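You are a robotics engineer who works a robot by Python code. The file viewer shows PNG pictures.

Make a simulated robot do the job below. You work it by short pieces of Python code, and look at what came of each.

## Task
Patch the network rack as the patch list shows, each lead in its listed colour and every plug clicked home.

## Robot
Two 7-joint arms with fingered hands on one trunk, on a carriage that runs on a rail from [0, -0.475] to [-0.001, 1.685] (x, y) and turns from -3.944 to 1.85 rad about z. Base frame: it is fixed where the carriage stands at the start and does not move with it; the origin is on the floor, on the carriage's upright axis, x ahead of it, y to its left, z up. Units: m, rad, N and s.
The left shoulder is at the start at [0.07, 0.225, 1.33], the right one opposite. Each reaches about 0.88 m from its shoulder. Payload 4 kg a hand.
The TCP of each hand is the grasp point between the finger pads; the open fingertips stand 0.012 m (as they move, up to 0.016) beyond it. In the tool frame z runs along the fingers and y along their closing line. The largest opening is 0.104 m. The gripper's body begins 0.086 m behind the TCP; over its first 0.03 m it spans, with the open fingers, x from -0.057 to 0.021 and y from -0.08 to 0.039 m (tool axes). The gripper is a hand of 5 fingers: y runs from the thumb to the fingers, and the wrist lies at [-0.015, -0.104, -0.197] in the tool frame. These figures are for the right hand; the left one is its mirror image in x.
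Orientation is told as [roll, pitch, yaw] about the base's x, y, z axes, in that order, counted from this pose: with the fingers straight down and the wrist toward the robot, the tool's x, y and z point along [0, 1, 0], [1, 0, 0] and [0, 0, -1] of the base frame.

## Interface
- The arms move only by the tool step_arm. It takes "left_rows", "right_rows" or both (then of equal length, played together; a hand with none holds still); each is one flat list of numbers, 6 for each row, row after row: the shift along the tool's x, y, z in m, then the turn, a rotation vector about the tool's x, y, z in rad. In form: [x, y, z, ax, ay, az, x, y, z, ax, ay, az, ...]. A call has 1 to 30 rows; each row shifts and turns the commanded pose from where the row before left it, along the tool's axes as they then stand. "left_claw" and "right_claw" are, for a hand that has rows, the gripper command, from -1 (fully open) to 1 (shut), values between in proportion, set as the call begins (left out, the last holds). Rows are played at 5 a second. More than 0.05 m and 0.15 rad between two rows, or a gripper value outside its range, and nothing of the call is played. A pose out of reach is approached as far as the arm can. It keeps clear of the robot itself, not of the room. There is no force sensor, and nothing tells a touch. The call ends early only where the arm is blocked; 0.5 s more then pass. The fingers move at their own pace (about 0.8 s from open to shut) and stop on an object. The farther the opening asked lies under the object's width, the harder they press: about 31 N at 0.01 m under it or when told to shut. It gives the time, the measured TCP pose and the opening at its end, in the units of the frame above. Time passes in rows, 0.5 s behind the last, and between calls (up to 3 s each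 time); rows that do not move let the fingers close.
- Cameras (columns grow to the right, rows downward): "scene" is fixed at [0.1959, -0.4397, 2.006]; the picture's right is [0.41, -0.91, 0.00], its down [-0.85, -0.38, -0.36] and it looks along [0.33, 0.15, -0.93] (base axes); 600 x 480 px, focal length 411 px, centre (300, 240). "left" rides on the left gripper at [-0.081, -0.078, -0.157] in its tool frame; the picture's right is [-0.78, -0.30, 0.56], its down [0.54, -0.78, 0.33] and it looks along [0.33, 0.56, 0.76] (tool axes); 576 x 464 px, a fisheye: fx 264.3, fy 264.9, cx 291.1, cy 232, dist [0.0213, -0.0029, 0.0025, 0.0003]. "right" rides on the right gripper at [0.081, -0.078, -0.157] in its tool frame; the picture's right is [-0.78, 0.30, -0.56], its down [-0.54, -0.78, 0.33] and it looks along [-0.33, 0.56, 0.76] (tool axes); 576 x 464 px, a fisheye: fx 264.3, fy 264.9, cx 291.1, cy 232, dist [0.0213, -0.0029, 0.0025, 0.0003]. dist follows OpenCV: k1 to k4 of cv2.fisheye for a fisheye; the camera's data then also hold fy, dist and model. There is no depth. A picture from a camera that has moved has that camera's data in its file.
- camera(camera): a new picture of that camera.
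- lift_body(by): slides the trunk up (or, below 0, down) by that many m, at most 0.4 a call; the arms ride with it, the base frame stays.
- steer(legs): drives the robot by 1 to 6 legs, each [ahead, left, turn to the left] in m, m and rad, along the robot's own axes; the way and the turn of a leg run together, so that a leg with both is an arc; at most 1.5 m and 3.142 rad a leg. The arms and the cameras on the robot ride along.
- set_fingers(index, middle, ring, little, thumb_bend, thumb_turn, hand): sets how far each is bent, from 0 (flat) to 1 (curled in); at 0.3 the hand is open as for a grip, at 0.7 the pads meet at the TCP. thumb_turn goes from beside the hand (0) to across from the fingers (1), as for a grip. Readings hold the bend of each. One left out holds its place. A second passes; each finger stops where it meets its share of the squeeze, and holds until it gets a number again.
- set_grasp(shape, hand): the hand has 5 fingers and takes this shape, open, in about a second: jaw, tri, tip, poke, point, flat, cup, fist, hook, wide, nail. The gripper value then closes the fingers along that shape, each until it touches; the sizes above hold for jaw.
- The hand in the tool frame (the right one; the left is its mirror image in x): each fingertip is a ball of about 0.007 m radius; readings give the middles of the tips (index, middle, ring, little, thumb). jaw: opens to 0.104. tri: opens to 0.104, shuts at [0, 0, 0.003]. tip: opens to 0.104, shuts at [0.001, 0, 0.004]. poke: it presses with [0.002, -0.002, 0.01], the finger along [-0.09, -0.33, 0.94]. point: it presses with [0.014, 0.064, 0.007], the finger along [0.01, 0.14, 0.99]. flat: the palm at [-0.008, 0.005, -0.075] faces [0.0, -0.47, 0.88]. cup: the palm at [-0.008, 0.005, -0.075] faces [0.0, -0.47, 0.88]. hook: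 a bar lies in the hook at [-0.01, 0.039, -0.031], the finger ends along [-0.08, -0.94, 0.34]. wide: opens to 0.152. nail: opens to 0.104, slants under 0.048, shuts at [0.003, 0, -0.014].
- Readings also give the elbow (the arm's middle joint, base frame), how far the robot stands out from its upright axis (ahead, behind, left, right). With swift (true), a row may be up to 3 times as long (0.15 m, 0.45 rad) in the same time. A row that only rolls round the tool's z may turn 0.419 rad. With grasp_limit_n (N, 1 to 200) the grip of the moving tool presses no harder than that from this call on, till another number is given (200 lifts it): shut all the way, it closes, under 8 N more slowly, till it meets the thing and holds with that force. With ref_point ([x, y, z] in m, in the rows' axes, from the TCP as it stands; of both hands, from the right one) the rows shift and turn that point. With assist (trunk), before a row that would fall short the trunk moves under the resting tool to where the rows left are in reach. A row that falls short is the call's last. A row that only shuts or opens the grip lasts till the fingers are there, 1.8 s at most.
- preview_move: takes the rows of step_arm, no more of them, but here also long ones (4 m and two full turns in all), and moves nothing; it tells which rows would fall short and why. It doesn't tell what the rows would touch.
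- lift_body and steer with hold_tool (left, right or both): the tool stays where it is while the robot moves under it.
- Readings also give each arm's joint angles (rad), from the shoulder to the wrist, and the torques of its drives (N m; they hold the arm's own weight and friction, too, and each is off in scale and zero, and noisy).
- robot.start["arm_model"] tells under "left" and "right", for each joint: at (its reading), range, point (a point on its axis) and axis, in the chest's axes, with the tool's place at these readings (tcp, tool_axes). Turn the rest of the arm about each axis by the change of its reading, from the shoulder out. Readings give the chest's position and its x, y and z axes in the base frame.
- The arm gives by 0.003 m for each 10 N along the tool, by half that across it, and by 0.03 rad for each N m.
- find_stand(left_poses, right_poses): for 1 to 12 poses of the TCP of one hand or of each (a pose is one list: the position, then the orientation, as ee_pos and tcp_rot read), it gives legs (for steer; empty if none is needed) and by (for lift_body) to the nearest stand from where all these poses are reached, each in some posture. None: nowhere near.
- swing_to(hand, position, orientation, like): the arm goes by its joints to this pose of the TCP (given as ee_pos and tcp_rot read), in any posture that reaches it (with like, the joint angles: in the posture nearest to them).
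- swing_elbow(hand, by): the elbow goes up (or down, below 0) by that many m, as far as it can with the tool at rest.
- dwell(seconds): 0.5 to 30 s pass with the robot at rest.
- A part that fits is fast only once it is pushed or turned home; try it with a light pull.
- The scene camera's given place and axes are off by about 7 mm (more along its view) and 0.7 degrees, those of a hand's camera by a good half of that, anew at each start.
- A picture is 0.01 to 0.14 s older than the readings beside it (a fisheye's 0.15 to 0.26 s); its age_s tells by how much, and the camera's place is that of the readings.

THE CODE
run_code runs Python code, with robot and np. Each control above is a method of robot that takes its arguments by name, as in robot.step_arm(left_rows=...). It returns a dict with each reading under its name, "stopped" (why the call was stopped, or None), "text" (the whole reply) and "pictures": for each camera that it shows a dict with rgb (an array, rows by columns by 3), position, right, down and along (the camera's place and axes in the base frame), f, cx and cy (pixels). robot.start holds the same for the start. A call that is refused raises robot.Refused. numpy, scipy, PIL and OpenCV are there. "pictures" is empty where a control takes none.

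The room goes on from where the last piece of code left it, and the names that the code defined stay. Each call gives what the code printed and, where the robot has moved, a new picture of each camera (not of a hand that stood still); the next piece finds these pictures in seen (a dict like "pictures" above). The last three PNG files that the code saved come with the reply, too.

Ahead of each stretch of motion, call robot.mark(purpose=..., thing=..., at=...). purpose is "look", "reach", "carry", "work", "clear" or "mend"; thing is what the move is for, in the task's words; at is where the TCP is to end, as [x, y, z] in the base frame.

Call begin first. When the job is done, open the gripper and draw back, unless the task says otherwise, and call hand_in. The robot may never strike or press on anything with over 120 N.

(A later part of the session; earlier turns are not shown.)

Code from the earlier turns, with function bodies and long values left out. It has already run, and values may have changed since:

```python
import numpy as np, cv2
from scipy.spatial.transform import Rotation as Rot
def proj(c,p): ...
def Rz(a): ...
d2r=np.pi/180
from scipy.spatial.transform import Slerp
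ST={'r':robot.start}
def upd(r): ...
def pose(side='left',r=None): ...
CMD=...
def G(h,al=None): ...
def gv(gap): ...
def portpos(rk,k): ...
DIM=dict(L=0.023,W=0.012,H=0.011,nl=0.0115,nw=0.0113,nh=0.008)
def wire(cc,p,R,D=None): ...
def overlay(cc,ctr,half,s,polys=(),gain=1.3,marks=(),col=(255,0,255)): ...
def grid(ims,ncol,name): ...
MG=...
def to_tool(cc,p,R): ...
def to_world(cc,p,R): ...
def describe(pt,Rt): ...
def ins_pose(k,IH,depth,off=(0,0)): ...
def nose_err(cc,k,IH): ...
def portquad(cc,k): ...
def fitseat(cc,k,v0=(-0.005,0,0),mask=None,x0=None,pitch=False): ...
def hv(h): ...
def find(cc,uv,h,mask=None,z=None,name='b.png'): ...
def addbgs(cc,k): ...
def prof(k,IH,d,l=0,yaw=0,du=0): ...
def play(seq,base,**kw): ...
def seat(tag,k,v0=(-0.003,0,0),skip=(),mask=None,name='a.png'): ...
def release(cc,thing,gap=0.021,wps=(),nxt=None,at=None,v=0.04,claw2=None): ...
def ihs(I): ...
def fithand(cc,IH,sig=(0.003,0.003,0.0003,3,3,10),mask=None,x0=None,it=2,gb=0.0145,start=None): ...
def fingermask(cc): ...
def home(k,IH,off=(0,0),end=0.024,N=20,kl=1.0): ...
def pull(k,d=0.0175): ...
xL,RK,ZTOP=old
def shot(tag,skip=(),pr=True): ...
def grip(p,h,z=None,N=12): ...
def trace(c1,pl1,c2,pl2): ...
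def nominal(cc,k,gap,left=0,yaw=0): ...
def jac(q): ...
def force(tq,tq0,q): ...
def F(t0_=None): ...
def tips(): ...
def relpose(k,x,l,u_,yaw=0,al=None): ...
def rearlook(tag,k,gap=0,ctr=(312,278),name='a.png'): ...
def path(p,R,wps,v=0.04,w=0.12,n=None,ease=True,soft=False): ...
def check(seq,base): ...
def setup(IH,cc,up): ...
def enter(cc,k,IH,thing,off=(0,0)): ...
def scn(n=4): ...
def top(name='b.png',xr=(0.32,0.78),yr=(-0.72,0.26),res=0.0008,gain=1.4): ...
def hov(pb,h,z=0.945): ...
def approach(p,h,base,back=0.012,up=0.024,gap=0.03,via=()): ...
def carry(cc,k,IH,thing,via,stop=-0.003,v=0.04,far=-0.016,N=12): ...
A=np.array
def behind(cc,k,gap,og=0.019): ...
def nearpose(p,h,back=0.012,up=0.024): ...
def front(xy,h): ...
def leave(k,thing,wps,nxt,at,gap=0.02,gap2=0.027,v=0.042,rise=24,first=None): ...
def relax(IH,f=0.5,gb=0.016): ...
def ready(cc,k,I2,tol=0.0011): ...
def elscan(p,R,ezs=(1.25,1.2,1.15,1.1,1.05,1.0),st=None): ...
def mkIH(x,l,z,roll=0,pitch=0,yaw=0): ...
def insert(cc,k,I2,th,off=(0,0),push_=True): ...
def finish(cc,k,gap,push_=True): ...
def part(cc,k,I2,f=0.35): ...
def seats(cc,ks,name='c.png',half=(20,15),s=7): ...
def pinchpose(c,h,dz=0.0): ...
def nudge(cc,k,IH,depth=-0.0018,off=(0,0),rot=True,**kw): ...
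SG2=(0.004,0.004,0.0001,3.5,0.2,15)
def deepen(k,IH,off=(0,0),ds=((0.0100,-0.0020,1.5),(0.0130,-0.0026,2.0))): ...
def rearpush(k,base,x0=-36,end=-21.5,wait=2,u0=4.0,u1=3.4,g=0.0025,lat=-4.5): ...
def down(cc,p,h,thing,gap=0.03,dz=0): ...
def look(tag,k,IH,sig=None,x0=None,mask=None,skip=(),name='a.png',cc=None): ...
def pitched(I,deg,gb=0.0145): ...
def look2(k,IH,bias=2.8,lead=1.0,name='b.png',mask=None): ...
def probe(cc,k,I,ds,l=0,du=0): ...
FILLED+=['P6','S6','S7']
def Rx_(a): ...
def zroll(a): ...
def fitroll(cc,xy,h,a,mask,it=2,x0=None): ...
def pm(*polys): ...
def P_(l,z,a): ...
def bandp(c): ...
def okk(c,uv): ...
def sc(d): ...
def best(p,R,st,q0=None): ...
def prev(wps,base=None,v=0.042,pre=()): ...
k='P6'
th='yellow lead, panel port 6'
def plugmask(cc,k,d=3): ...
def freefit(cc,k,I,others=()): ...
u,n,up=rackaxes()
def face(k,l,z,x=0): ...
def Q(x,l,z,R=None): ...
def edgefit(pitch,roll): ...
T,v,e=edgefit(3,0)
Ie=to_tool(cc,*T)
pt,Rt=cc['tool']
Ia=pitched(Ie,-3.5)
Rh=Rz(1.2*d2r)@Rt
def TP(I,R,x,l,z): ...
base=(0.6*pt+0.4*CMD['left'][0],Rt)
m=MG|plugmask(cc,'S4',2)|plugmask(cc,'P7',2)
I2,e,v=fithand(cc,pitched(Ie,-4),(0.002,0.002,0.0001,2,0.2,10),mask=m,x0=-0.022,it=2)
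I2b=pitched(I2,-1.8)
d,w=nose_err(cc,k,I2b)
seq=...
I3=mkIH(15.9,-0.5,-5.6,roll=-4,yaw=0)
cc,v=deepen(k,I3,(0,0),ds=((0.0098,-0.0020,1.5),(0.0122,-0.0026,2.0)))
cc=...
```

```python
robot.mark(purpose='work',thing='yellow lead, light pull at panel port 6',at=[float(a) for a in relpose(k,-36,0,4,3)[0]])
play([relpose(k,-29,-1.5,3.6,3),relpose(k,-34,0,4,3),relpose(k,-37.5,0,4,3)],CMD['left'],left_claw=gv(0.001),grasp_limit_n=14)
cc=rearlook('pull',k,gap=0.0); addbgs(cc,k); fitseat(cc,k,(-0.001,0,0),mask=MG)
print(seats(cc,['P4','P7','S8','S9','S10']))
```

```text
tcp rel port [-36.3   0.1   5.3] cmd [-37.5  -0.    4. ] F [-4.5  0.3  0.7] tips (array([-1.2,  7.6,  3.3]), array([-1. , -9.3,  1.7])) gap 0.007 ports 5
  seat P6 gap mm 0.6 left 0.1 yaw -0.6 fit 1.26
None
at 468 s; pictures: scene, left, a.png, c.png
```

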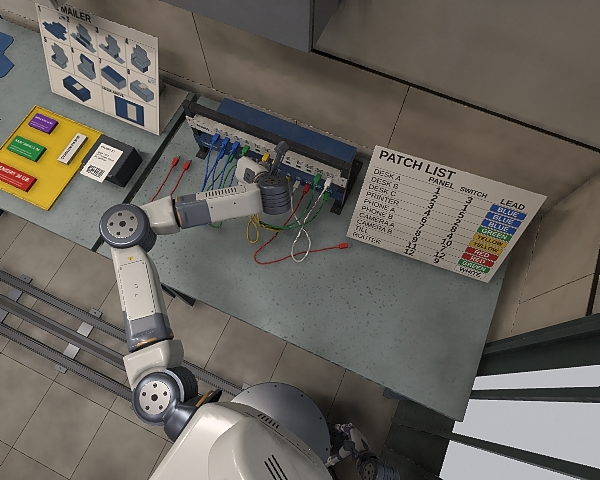

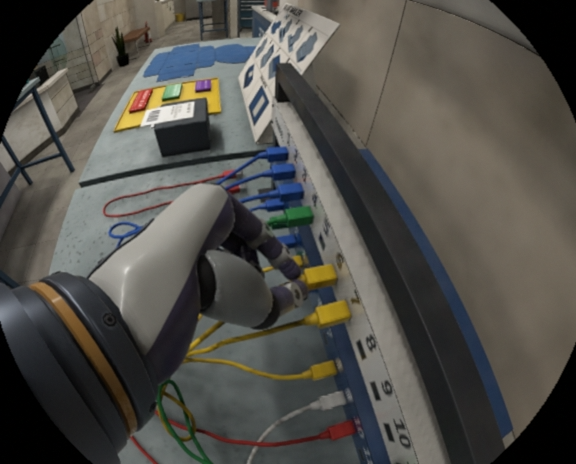

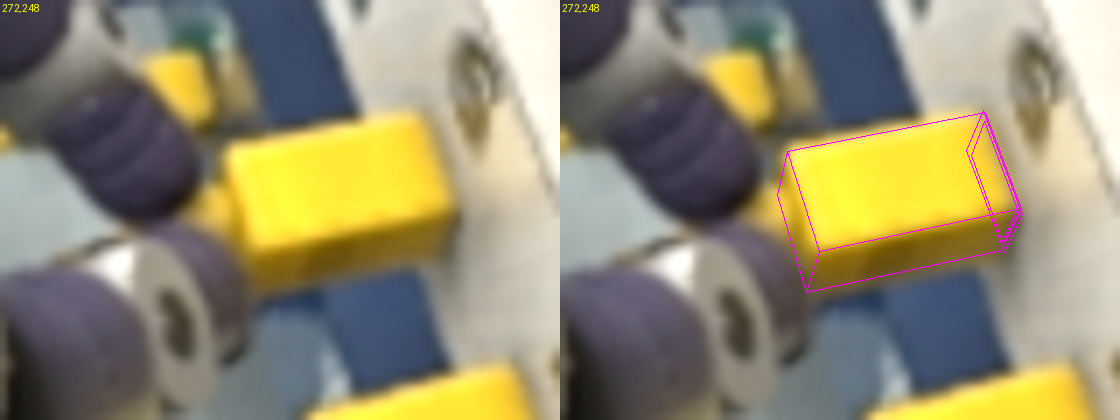

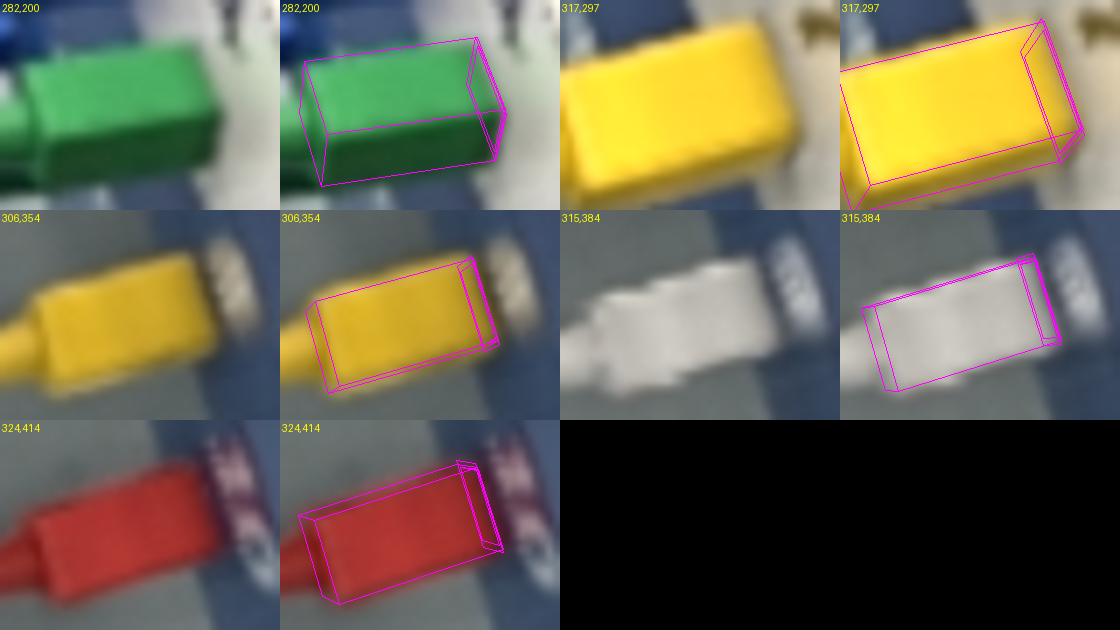

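```python
h=2; p=front((0.676,0.159),h); pn=nearpose(p,h)
seq=[relpose(k,-41,0,14,3),relpose(k,-50,4,30,3)]
seq+=path(*seq[-1],[(A([0.655,-0.04,1.062]),G(2)),(A([0.635,0.075,1.045]),G(2)),(A([0.638,0.148,0.965]),G(2)),pn],v=0.042,w=0.13,soft=True); seq+=[seq[-1]]
s0=[relpose(k,-37.5,0,5,3)]; check(s0+seq,CMD['left'])
robot.mark(purpose='clear',thing='yellow lead',at=[float(a) for a in seq[1][0]])
play(s0,CMD['left'],left_claw=gv(0.02),grasp_limit_n=12)
robot.mark(purpose='reach',thing='red lead plug',at=[float(a) for a in pinchpose((0.676,0.159),h)[0]])
r=play(seq,CMD['left'],left_claw=gv(0.026)); print(len(seq),r['left_joint angles'],r['left_elbow'])
cc=shot('near'); print(CMD['left'][0],pose()[0])
p,h=find(cc,proj(cc,p-hv(h)*0.0115),h,name='a.png')
top('b.png',xr=(0.42,0.80),yr=(-0.44,0.30),res=0.0006)
```

```text
15 [1.497, 1.426, -1.836, 1.524, -2.555, 1.045, -0.59] [0.2286, 0.1135, 1.1443]
  locate [] [0. 0. 0. 0. 0. 0.] rms None tcp [0.6567 0.1613 0.8968]
[0.65926045 0.15841544 0.8937    ] [0.6552 0.1609 0.8974]
  plug [0.6876 0.1593 0.8646] 0.9 fit 0.95
at 472 s; pictures: scene, left, a.png, b.png
```

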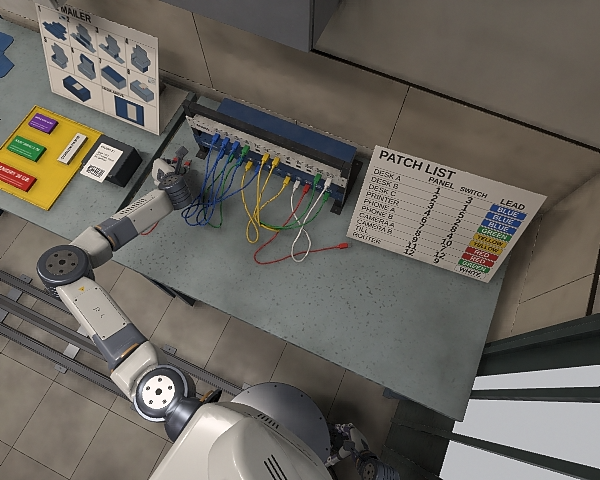

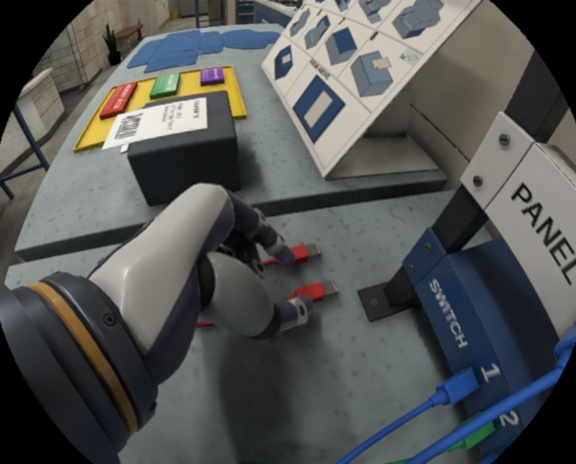

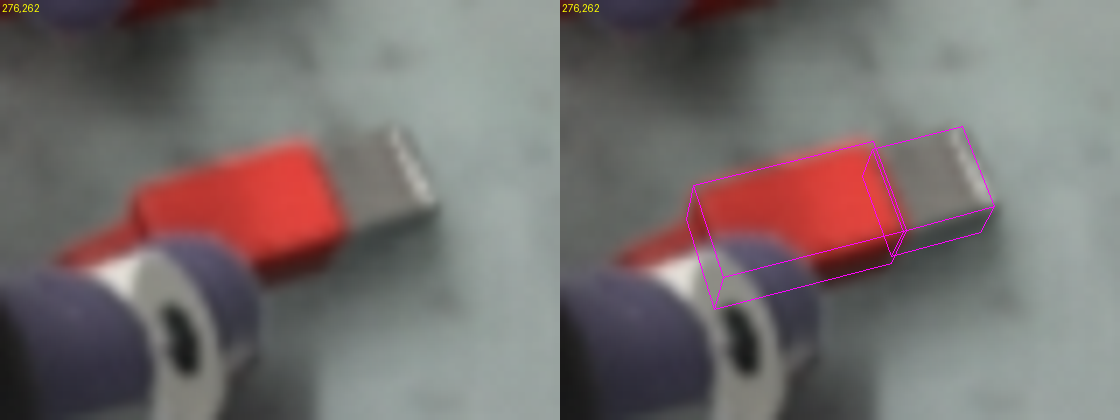

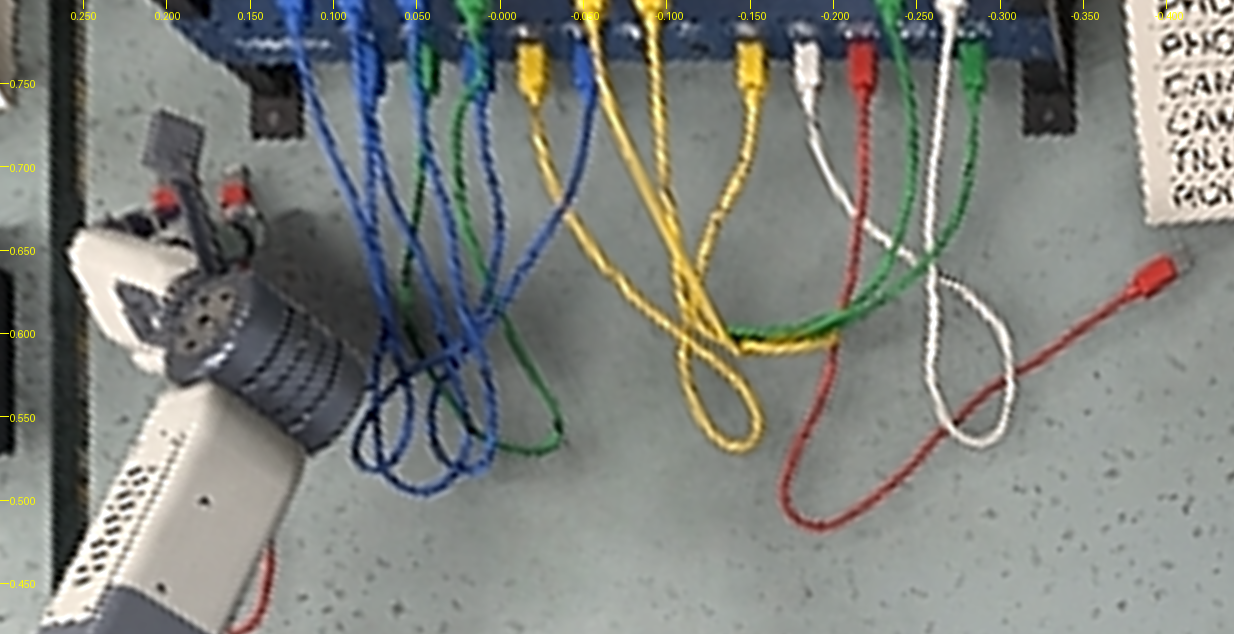

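```python
th='red lead plug'
down(cc,p-hv(h)*0.0005,h,th,gap=0.025,dz=0.0002)
cc,IH=grip(p,h,N=17)
for up_ in (-6,-7,-8): print(up_,ihs(setup(IH,cc,up_)))
print(pose()[0])
```

```text
down: err [ 0.8 -1.   1.7] [-1. -3. -1.] q [ 1.44  1.36 -1.85  1.44 -2.57  0.98 -0.54] gap 0.0243
  gap 0.0076 tips [-0.0038, 0.0126, 0.0049] [-0.0023, -0.0102, 0.003] tq [7.33, 1.68, 4.19, -0.15, -0.05, 0.02, -0.37] t 475.0
  moved [-0.1 -0.1  0. ] -1.6 in hand [15.8  1.1 -5.2] [ 0.2  0.2 -1.7] 1.03 tcp z 0.8698 ports 0
-6 [16.   1.5 -6. ] [ 0.2  0.2 -1.7]
-7 [16.3  1.9 -7. ] [ 0.2  0.2 -1.7]
-8 [16.6  2.4 -8. ] [ 0.2  0.2 -1.7]
[0.6718 0.1581 0.8713]
at 475 s; pictures: scene, left, a.png
```

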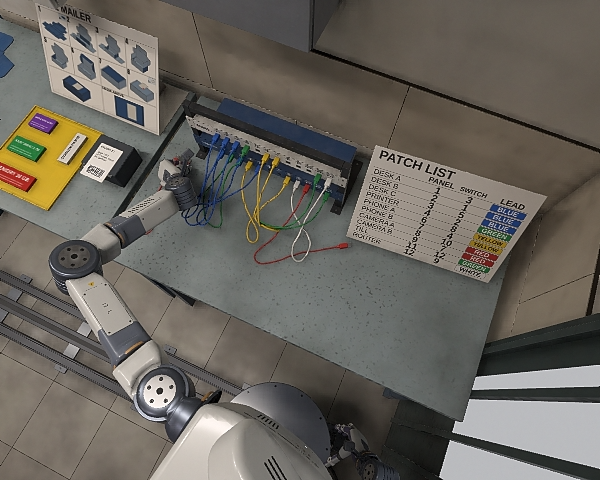

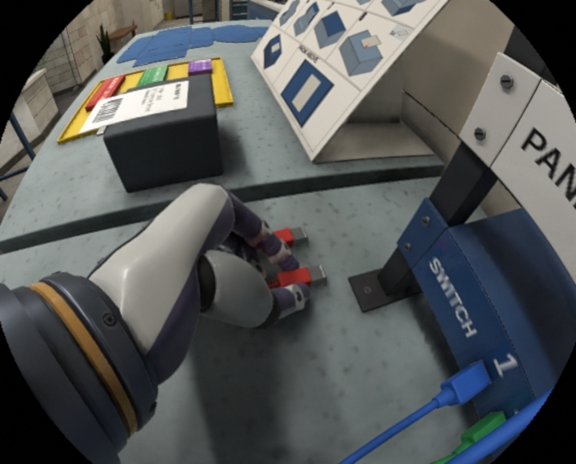

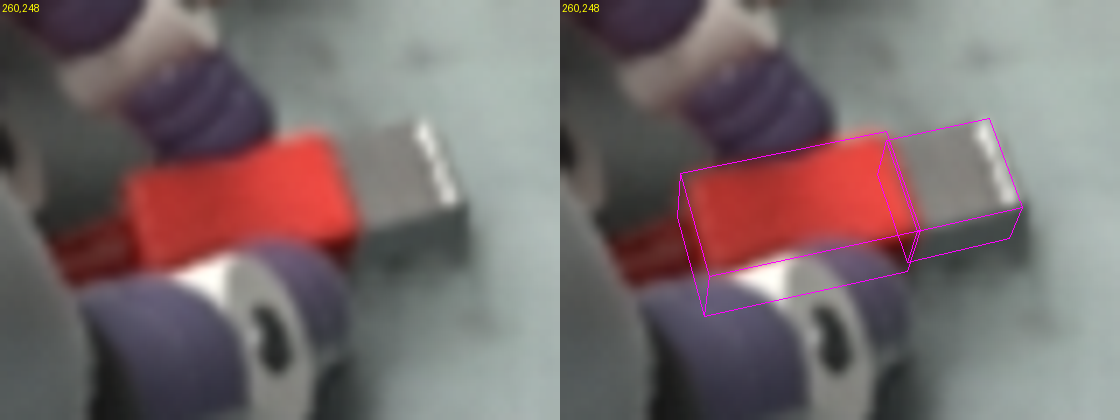

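```python
k='S7'; th='red lead, switch port 7'
I0=relax(setup(IH,cc,-5.9),0.6,0.014); I0=(I0[0]+A([0.0012,-0.0008,0]),I0[1]); print(ihs(I0)); p0,R0=CMD['left']
via=[(p0+[-0.008,-0.002,0.03],G(1)),(A([0.615,0.135,0.965]),G(2)),(A([0.575,0.04,0.99]),G(4)),(A([0.572,-0.08,0.99]),G(4)),(A([0.595,-0.168,0.985]),G(3)),(A([0.652,-0.18,0.968]),G(2)),(A([0.681,-0.168,0.954]),G(1)),(A([0.685,-0.143,0.948]),G(1))]
carry(cc,k,I0,th,via,N=15,stop=-0.006)
cc,I2=look('pre',k,I0,sig=SG2,name='b.png'); print('dpitch',cc['dpitch'])
d,w=nose_err(cc,k,I2)
okk_=len(cc['obs'])>=2 and np.abs(d[1:]).max()<0.007 and abs(cc['dpitch'])<6 and np.abs(w).max()<12*d2r
if okk_:
    nudge(cc,k,I2); cc,I2=look('pre',k,I2,sig=SG2,name='b.png'); print('dpitch',cc['dpitch'])
    if ready(cc,k,I2,0.0013) and -3<cc['dpitch']<6: cc,v=insert(cc,k,I2,th,off=part(cc,k,I2,0.25))
```

```text
[15.   0.8 -6.7] [ 0.2  0.2 -1. ]
  carry rows 20 q [ 1.68  0.83 -1.97  1.66 -2.39  1.58 -0.2 ] gap 0.006 t 479.3
  in hand [15.1  0.6 -6.7] [ 0.5  0.2 -3.5] fit 1.51 shift [-0.   0.4  0. ] | free [15.3  1.  -7.6] [ 0.6  4.6 -1.5] | tips [-1.  12.5  4.9] [ -0.2 -10.6   3.1] gap 0.006
  nose (in,left,up) mm [-4.8 -4.6 -1.7] rot deg [ 0.2  0.2 -2.4] free nose [-4.6 -3.8 -3.6] ports 6 t 479.3
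dpitch 4.47142446091638
  in hand [15.3  0.6 -6.5] [ 1.6  0.2 -3.4] fit 1.37 shift [-0.3  0.   0. ] | free [15.5  1.1 -7.5] [ 2.6  5.  -1.2] | tips [-1.5 11.7  5.5] [ -0.2 -10.6   3.1] gap 0.006
  nose (in,left,up) mm [-2.2  0.9  0.2] rot deg [ 1.6 -0.1 -0. ] free nose [-2.   1.9 -1.7] ports 6 t 480.8
dpitch 4.87423319809182
  seat S7 gap mm 6.8 left 1.3 yaw -3.3 fit 1.42
  tcp rel port [-21.6  -0.7   6.7] cmd [-20.7  -2.3   6.5] tq [-1.58, -0.41, -0.09] gap 0.0059
  F [ 4.1 -0.8  1.2] (array([-0.9, 13.2,  4.9]), array([  1.4, -10.7,   2.5]))
  seat S7 gap mm 6.2 left 2.4 yaw -2.7 fit 1.47
  tcp rel port [-18.4  -0.9   7.7] cmd [-15.   -3.7   6.5] tq [-1.65, -0.78, -0.19] gap 0.0063
  F [ 6.3 -0.9 -0.6] (array([-3.6, 13.2,  5.4]), array([ 4.9, -9.3,  1.7]))
  tcp rel port [-38.9   0.7   3.4] cmd [-41.2   0.    4. ] F [-2.   0.3  0.7] tips (array([-0.4, 16.9,  4.1]), array([ -0.6, -19.2,   3.3])) gap 0.0213 ports 6
  seat S7 gap mm 6.6 left 1.1 yaw -5.1 fit 1.58
  tcp rel port [-31.3  -0.6   5.3] cmd [-20.5  -4.5   3.4] F [18.7 -2.4 -0.1] tips (array([-1.7,  8.9,  3.6]), array([ 2.2, -7.5,  1.6])) gap 0.0047 ports 6
  seat S7 gap mm 2.6 left 0.3 yaw -2.5 fit 1.17
at 487 s; pictures: scene, left, b.png, a.png
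```

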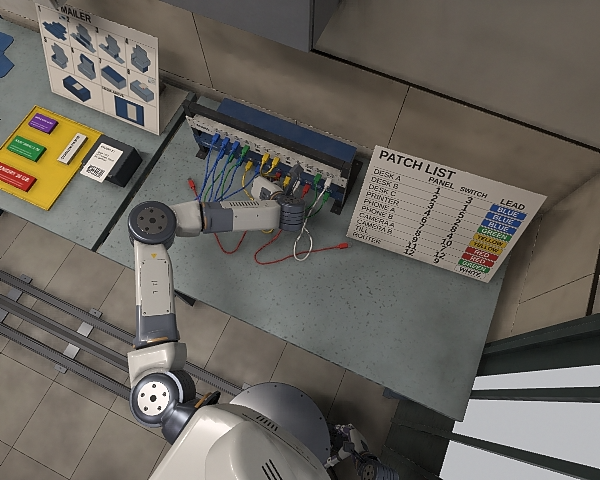

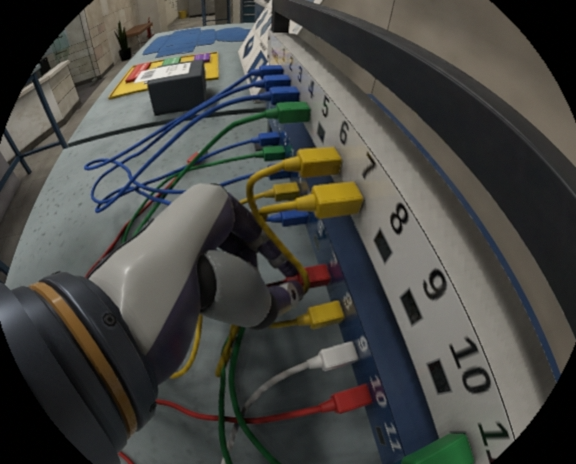

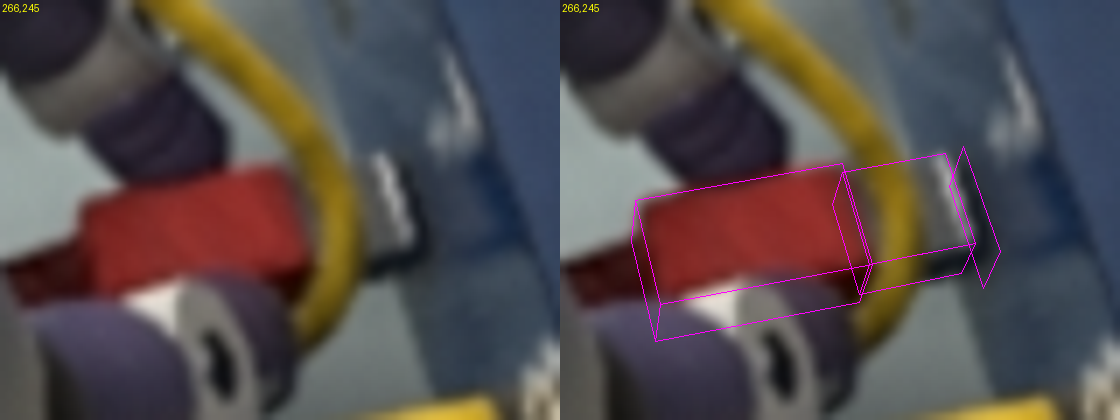

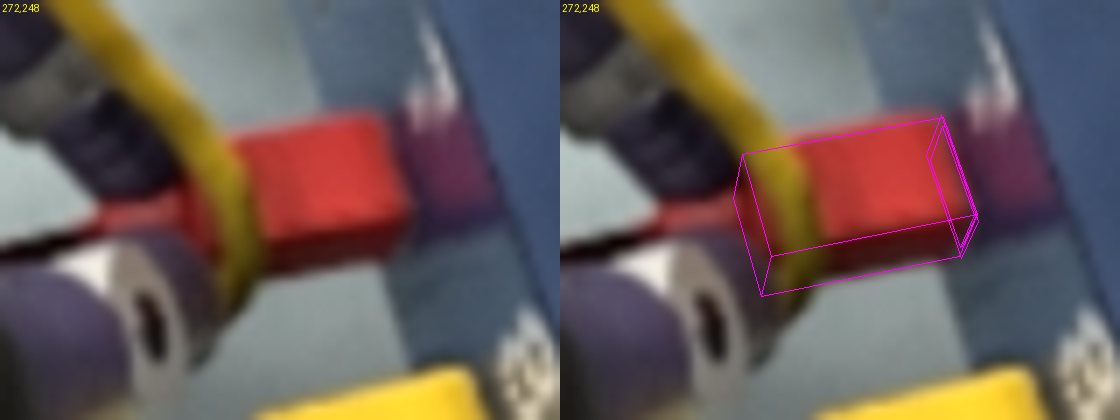

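```python
im=np.asarray(cc['rgb'],float); my=(im[...,1]>0.62*im[...,0])&(im[...,2]<0.55*im[...,1]); my=cv2.dilate(my.astype(np.uint8),np.ones((5,5),np.uint8))>0
fitseat(cc,k,(-0.001,0,0),mask=MG|my)
FILLED.append('S7')
seats(cc,['P6','P7','S8','S9'])
top('b.png',xr=(0.42,0.80),yr=(-0.46,0.26),res=0.0006)
top('a.png',xr=(0.52,0.68),yr=(0.04,0.22),res=0.0002)
```

```text
seat S7 gap mm 2.9 left 0.3 yaw -3.2 fit 0.90
at 487 s; pictures: c.png, b.png, a.png
```

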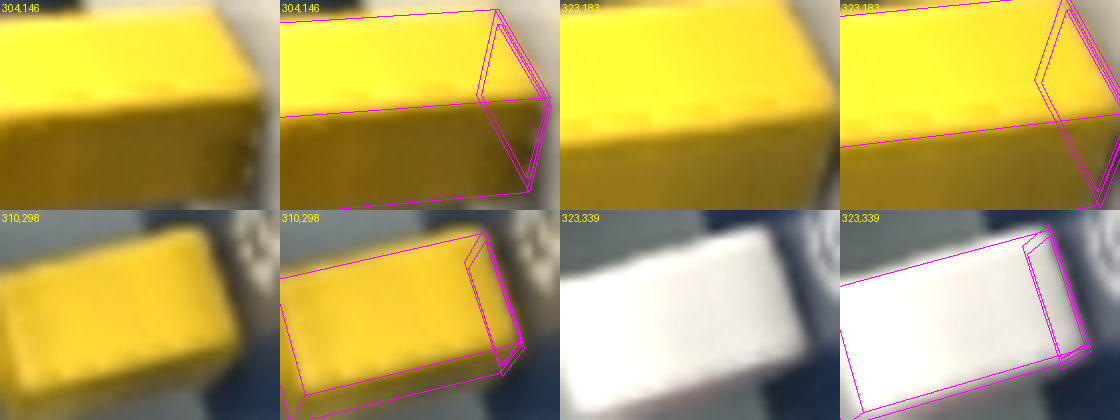

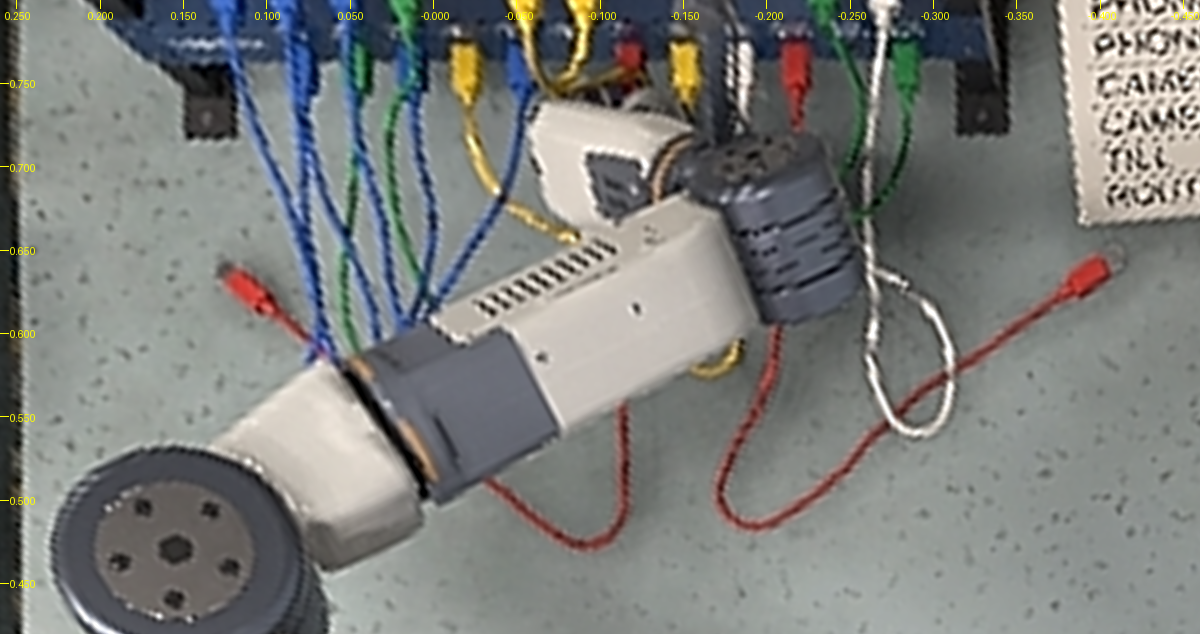

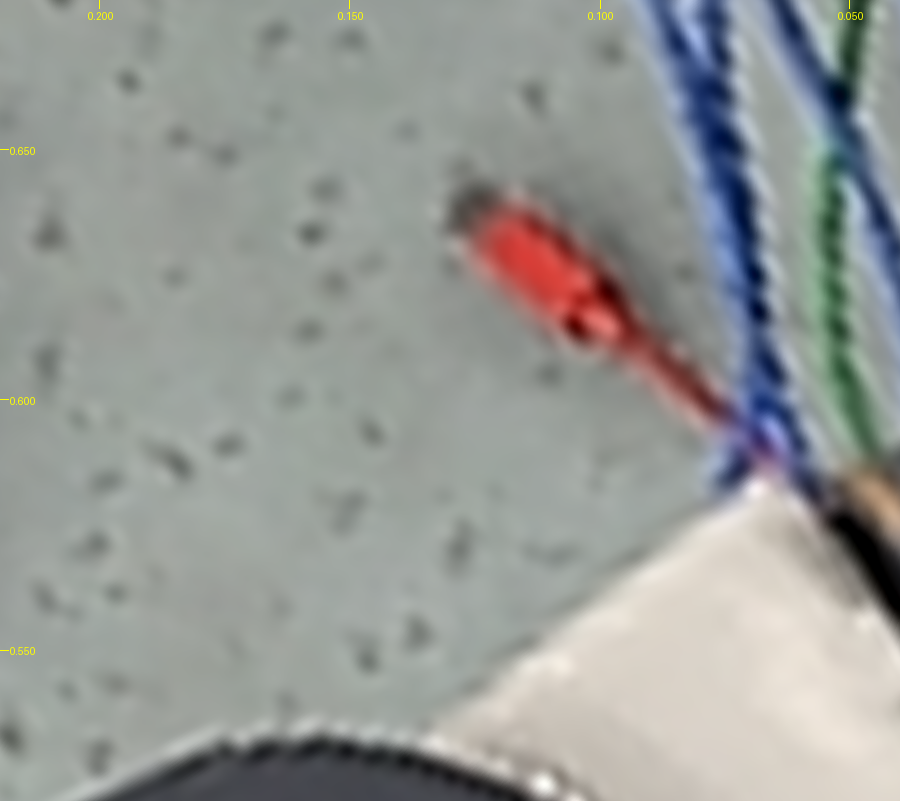

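```python
top('a.png',xr=(0.56,0.70),yr=(-0.46,-0.30),res=0.0002)
h=-38; p=front((0.6345,-0.3935),h); pn=nearpose(p,h)
first=[relpose(k,-46,0,9,3),relpose(k,-64,-6,19,3),relpose(k,-88,-16,42,2)]
wps=[(A([0.615,-0.205,1.012]),G(-8)),(A([0.598,-0.30,1.012]),G(-24)),(A([0.603,-0.365,0.95]),G(-36)),pn]
leave(k,'red lead',wps,'free plug of the other red lead',pinchpose((0.6345,-0.3935),h)[0],gap2=0.025,first=first)
cc=shot('near'); print(CMD['left'][0],pose()[0])
p,h=find(cc,proj(cc,p-hv(h)*0.0115),h,name='c.png')
top('b.png',xr=(0.42,0.80),yr=(-0.46,0.26),res=0.0006)
```

```text
rows 15 q [ 1.61  0.59 -1.99  1.97 -2.6   1.49 -0.21] el [0.4239, -0.0829, 1.1545] t 491.4
  locate ['P8', 'P9', 'S11'] [ 0.   0.3  0.3  0.2 -0.2  0.8] rms 0.19 tcp [ 0.621  -0.3832  0.8937]
[ 0.62130101 -0.38318782  0.8937    ] [ 0.6206 -0.3813  0.8938]
  plug [ 0.64   -0.4022  0.8646] -57.8 fit 0.75
at 491 s; pictures: scene, left, a.png, c.png, b.png
```

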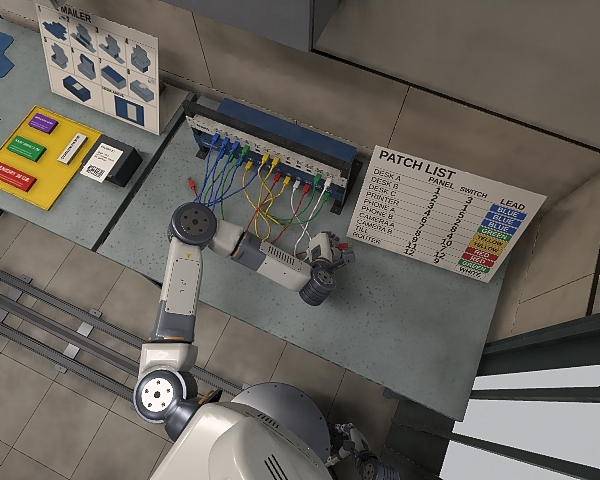

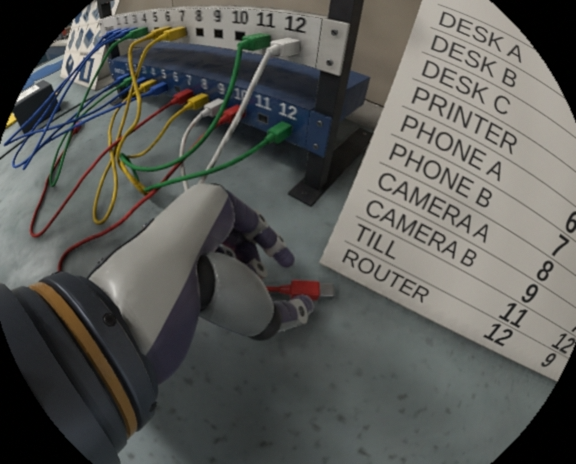

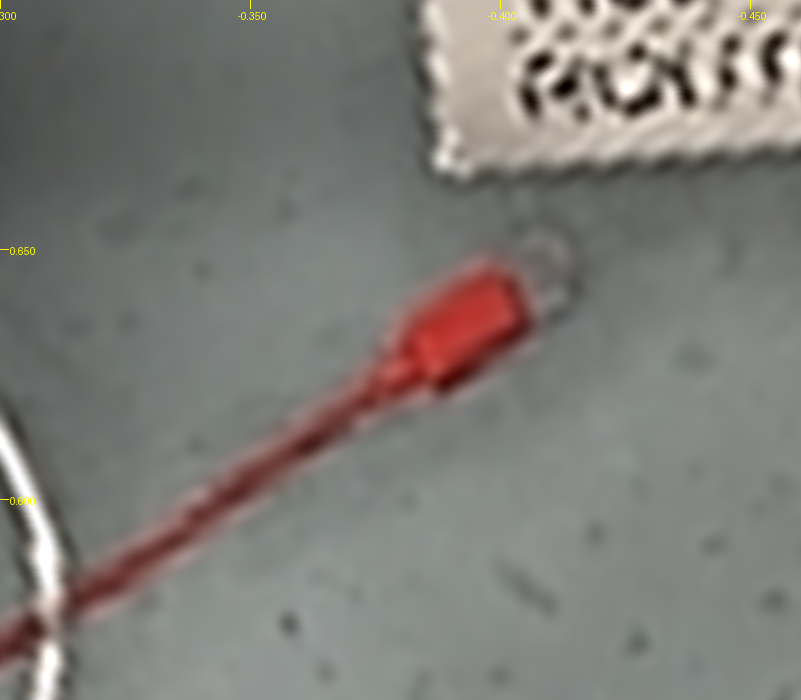

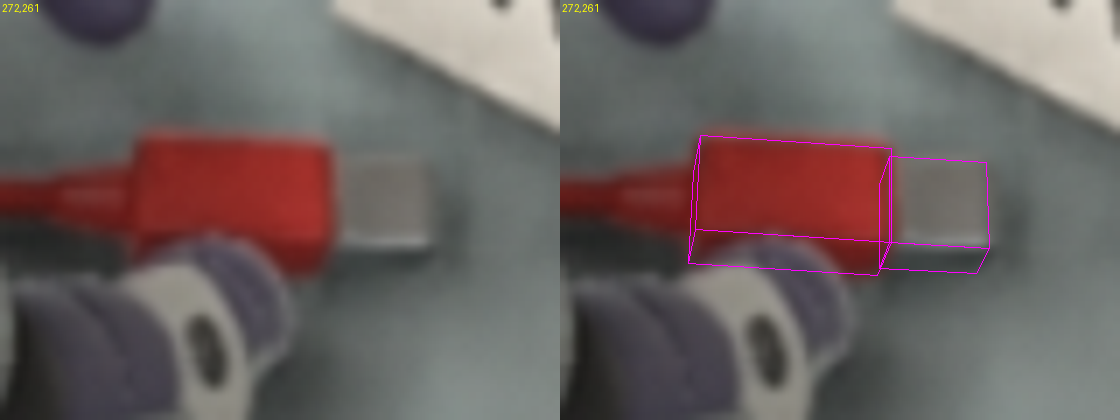

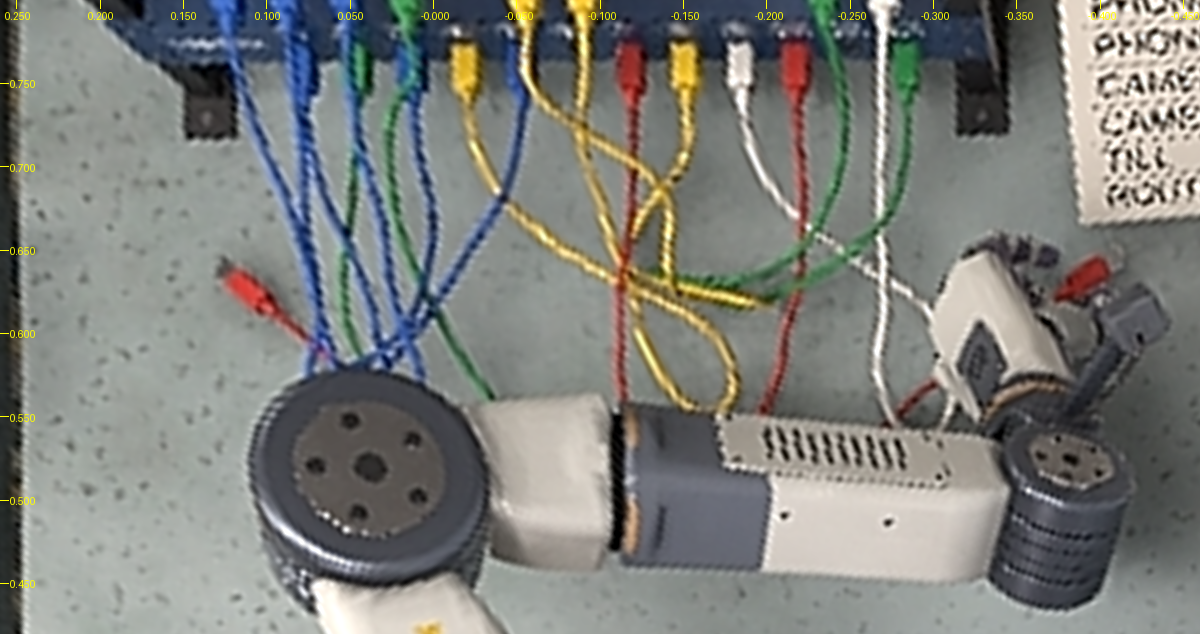

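```python
seats(cc,['S7','S8','P6','P7','S12','P11'],name='b.png',half=(14,10),s=10)
th='free plug of the other red lead'
down(cc,p-hv(h)*0.0007,h,th,gap=0.024,dz=0.0003)
cc,IH=grip(p,h,N=17)
for up_ in (-6,-7,-8): print(up_,ihs(setup(IH,cc,up_)))
print(pose()[0])
```

```text
down: err [-2.4  2.   1.8] [ 2. -1. -5.] q [ 1.6   0.72 -2.06  1.94 -2.77  1.08 -0.42] gap 0.0247
  gap 0.01 tips [-0.0023, 0.0095, 0.004] [-0.0019, -0.013, 0.0027] tq [14.08, -0.08, 4.82, -0.11, -0.38, 0.44, -0.22] t 494.5
  moved [-1.8 -1.3  0. ] -2.4 in hand [18.   0.1 -7.9] [ 0.1 -0.  -2. ] 0.5 tcp z 0.8725 ports 3
-6 [17.4 -0.8 -6. ] [ 0.1 -0.  -2. ]
-7 [17.7 -0.3 -7. ] [ 0.1 -0.  -2. ]
-8 [18.1  0.1 -8. ] [ 0.1 -0.  -2. ]
[ 0.6271 -0.3871  0.8699]
at 494 s; pictures: scene, left, b.png, a.png
```

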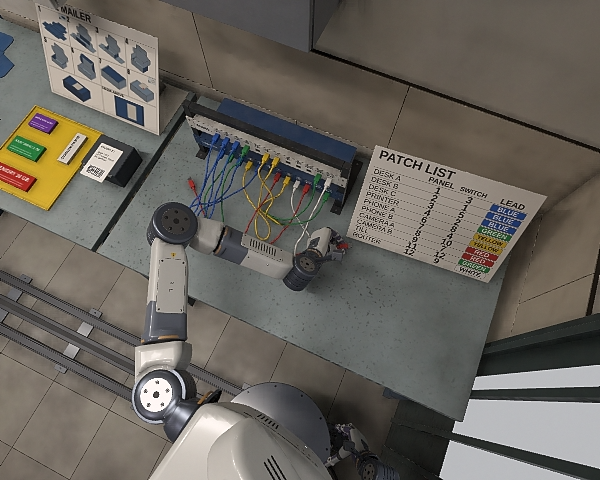

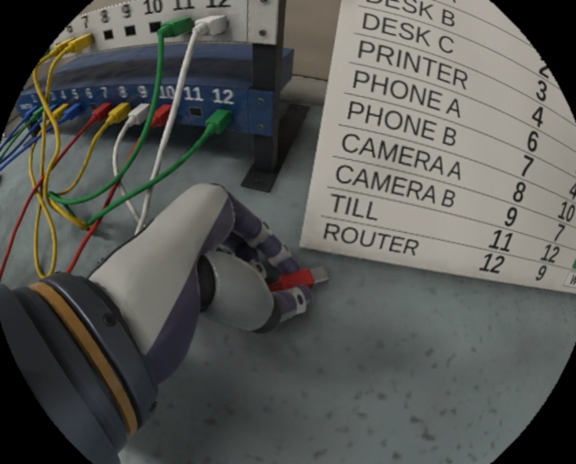

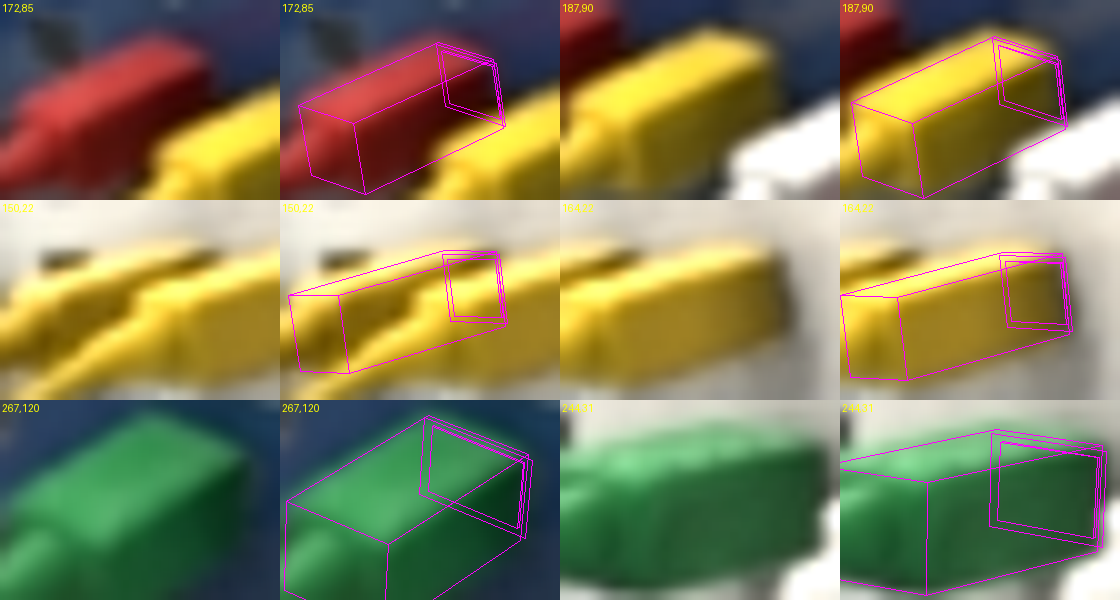

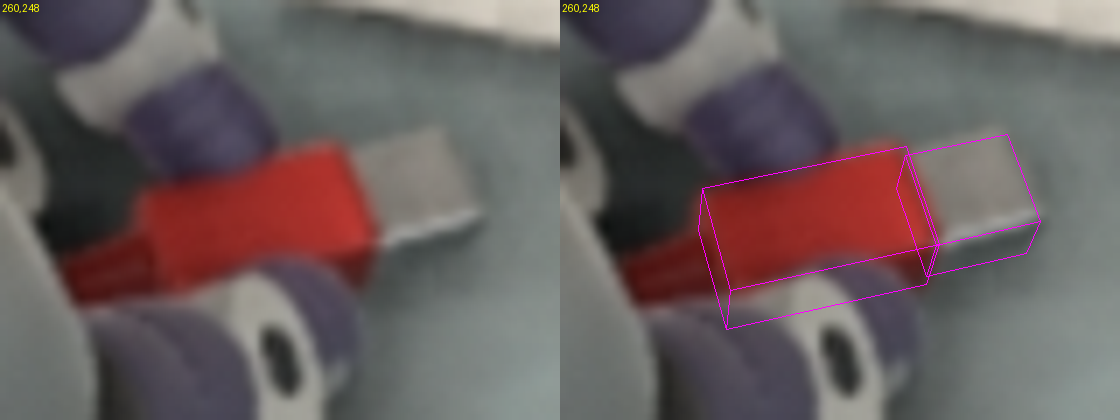

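```python
k='P8'; th='red lead, panel port 8'
I0=relax(setup(IH,cc,-5.8),0.6,0.016); I0=(I0[0]+A([0.0009,0.0003,0]),I0[1]); print(ihs(I0)); p0,R0=CMD['left']
via=[(p0+[-0.008,0.004,0.028],G(-54)),(A([0.545,-0.375,0.95]),G(-40)),(A([0.488,-0.30,0.995]),G(-20)),(A([0.525,-0.205,1.03]),G(-4)),(A([0.64,-0.17,1.042]),G(1))]
carry(cc,k,I0,th,via,N=15,stop=-0.005)
cc,I2=look('pre',k,I0,sig=SG2,name='b.png'); print('dpitch',cc['dpitch'])
d,w=nose_err(cc,k,I2)
okk_=len(cc['obs'])>=2 and np.abs(d[1:]).max()<0.007 and abs(cc['dpitch'])<6 and np.abs(w).max()<12*d2r
if okk_:
    if not ready(cc,k,I2,0.0013): nudge(cc,k,I2); cc,I2=look('pre',k,I2,sig=SG2,name='b.png'); print('dpitch',cc['dpitch'])
    if ready(cc,k,I2,0.0013) and -3<cc['dpitch']<6: cc,v=insert(cc,k,I2,th,off=part(cc,k,I2,0.25))
```

```text
[16.7 -0.3 -6.4] [ 0.1 -0.  -1.2]
  carry rows 19 q [ 2.01  0.73 -2.17  1.69 -2.13  1.58 -0.2 ] gap 0.0104 t 498.7
  in hand [18.6  1.6 -4.6] [-7.  -0.1 14.3] fit 1.2 shift [-3.1 -1.9 -0. ] | free [18.4  0.4 -2.2] [ -8.6 -10.3   9.6] | tips [-1.  10.2  3.3] [ -4.1 -11.4   2.1] gap 0.0104
  nose (in,left,up) mm [-3.   3.9  0.4] rot deg [-7.2 -0.1 15.2] free nose [-3.2  1.9  5. ] ports 3 t 498.7
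dpitch -9.657904436182802
at 499 s; pictures: scene, left, b.png
```

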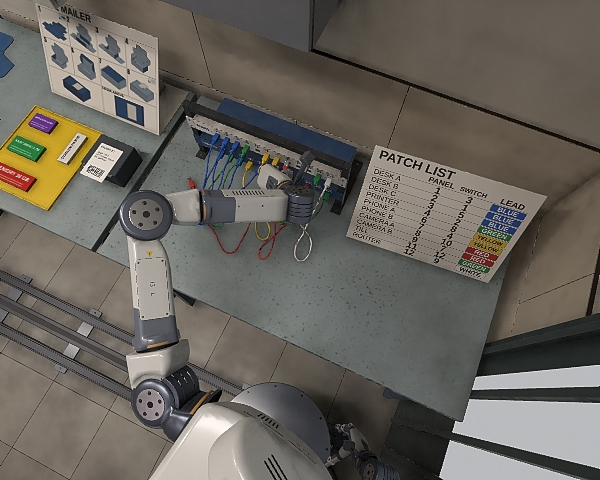

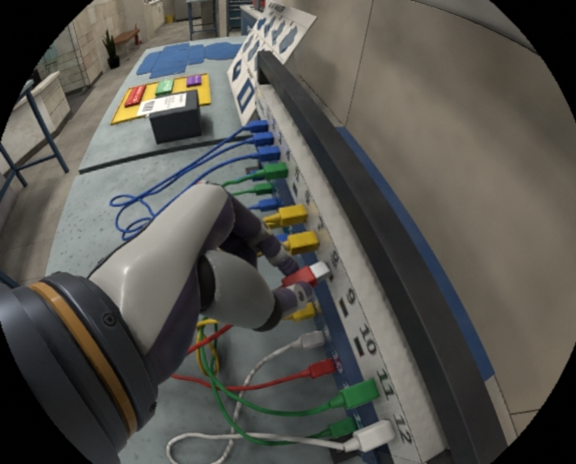

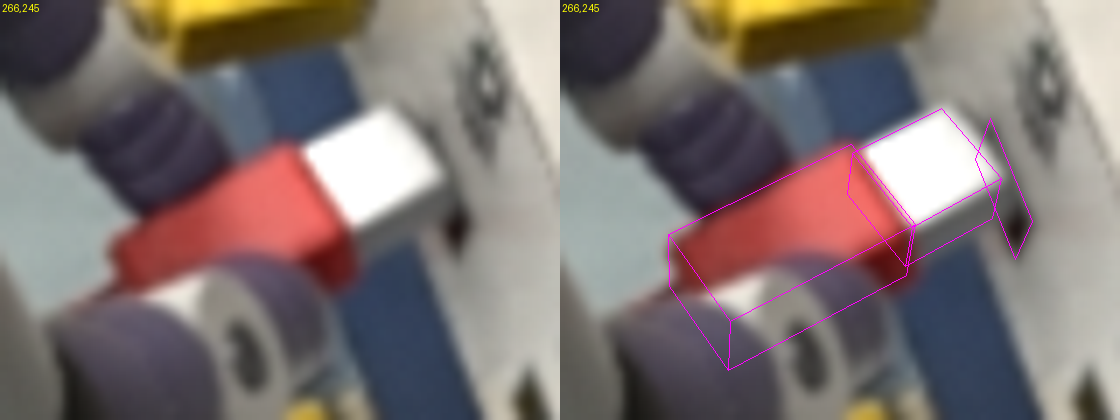

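```python
Rl=Rz(RK[3])@mkIH(0,0,0,roll=-5,yaw=8)[1].T
print(((cc['tool'][0]-portpos(RK,k))*1000).round(1))
robot.mark(purpose='mend',thing='red lead plug, tipped in the pinch',at=[float(a) for a in Q(-23.5,-18,-10.5)[0]])
R0=cc['tool'][1]; Rm=Slerp([0,1],Rot.from_matrix(np.array([R0,Rl])))(0.5).as_matrix()
seq=[Q(-37,-9,0,Rm),Q(-37,-18,-16),Q(-33,-18,-25.5),Q(-23.5,-18,-25.5),Q(-23,-18,-21),Q(-23,-18,-15.5),Q(-23.5,-18,-11.7),Q(-23.5,-18,-10.5),Q(-23.5,-18,-10.5)]
check(seq,cc['tool']); play(seq,cc['tool'],left_claw=1.0,grasp_limit_n=8)
cc=shot('under',skip=(k,),pr=True); print('tcp rel',((cc['tool'][0]-portpos(RK,k))*1000).round(1),F(),tips(),ST['r']['left_finger_gap'])
overlay(cc,(302,277),(45,34),12,gain=1.6).save('a.png')
```

```text
[-33.2  -1.2   5.2]
  locate ['P5', 'P9', 'P10', 'S11'] [-0.2  0.   0.7  0.5  0.1 -1.5] rms 0.31 tcp [ 0.7166 -0.1851  1.0023]
tcp rel [-23.7 -17.4 -11.1] [-0.9  0.8  2.5] (array([-1.3, 10.2,  4.3]), array([ -1.4, -11.7,   3.6])) 0.0079
at 502 s; pictures: scene, left, a.png
```

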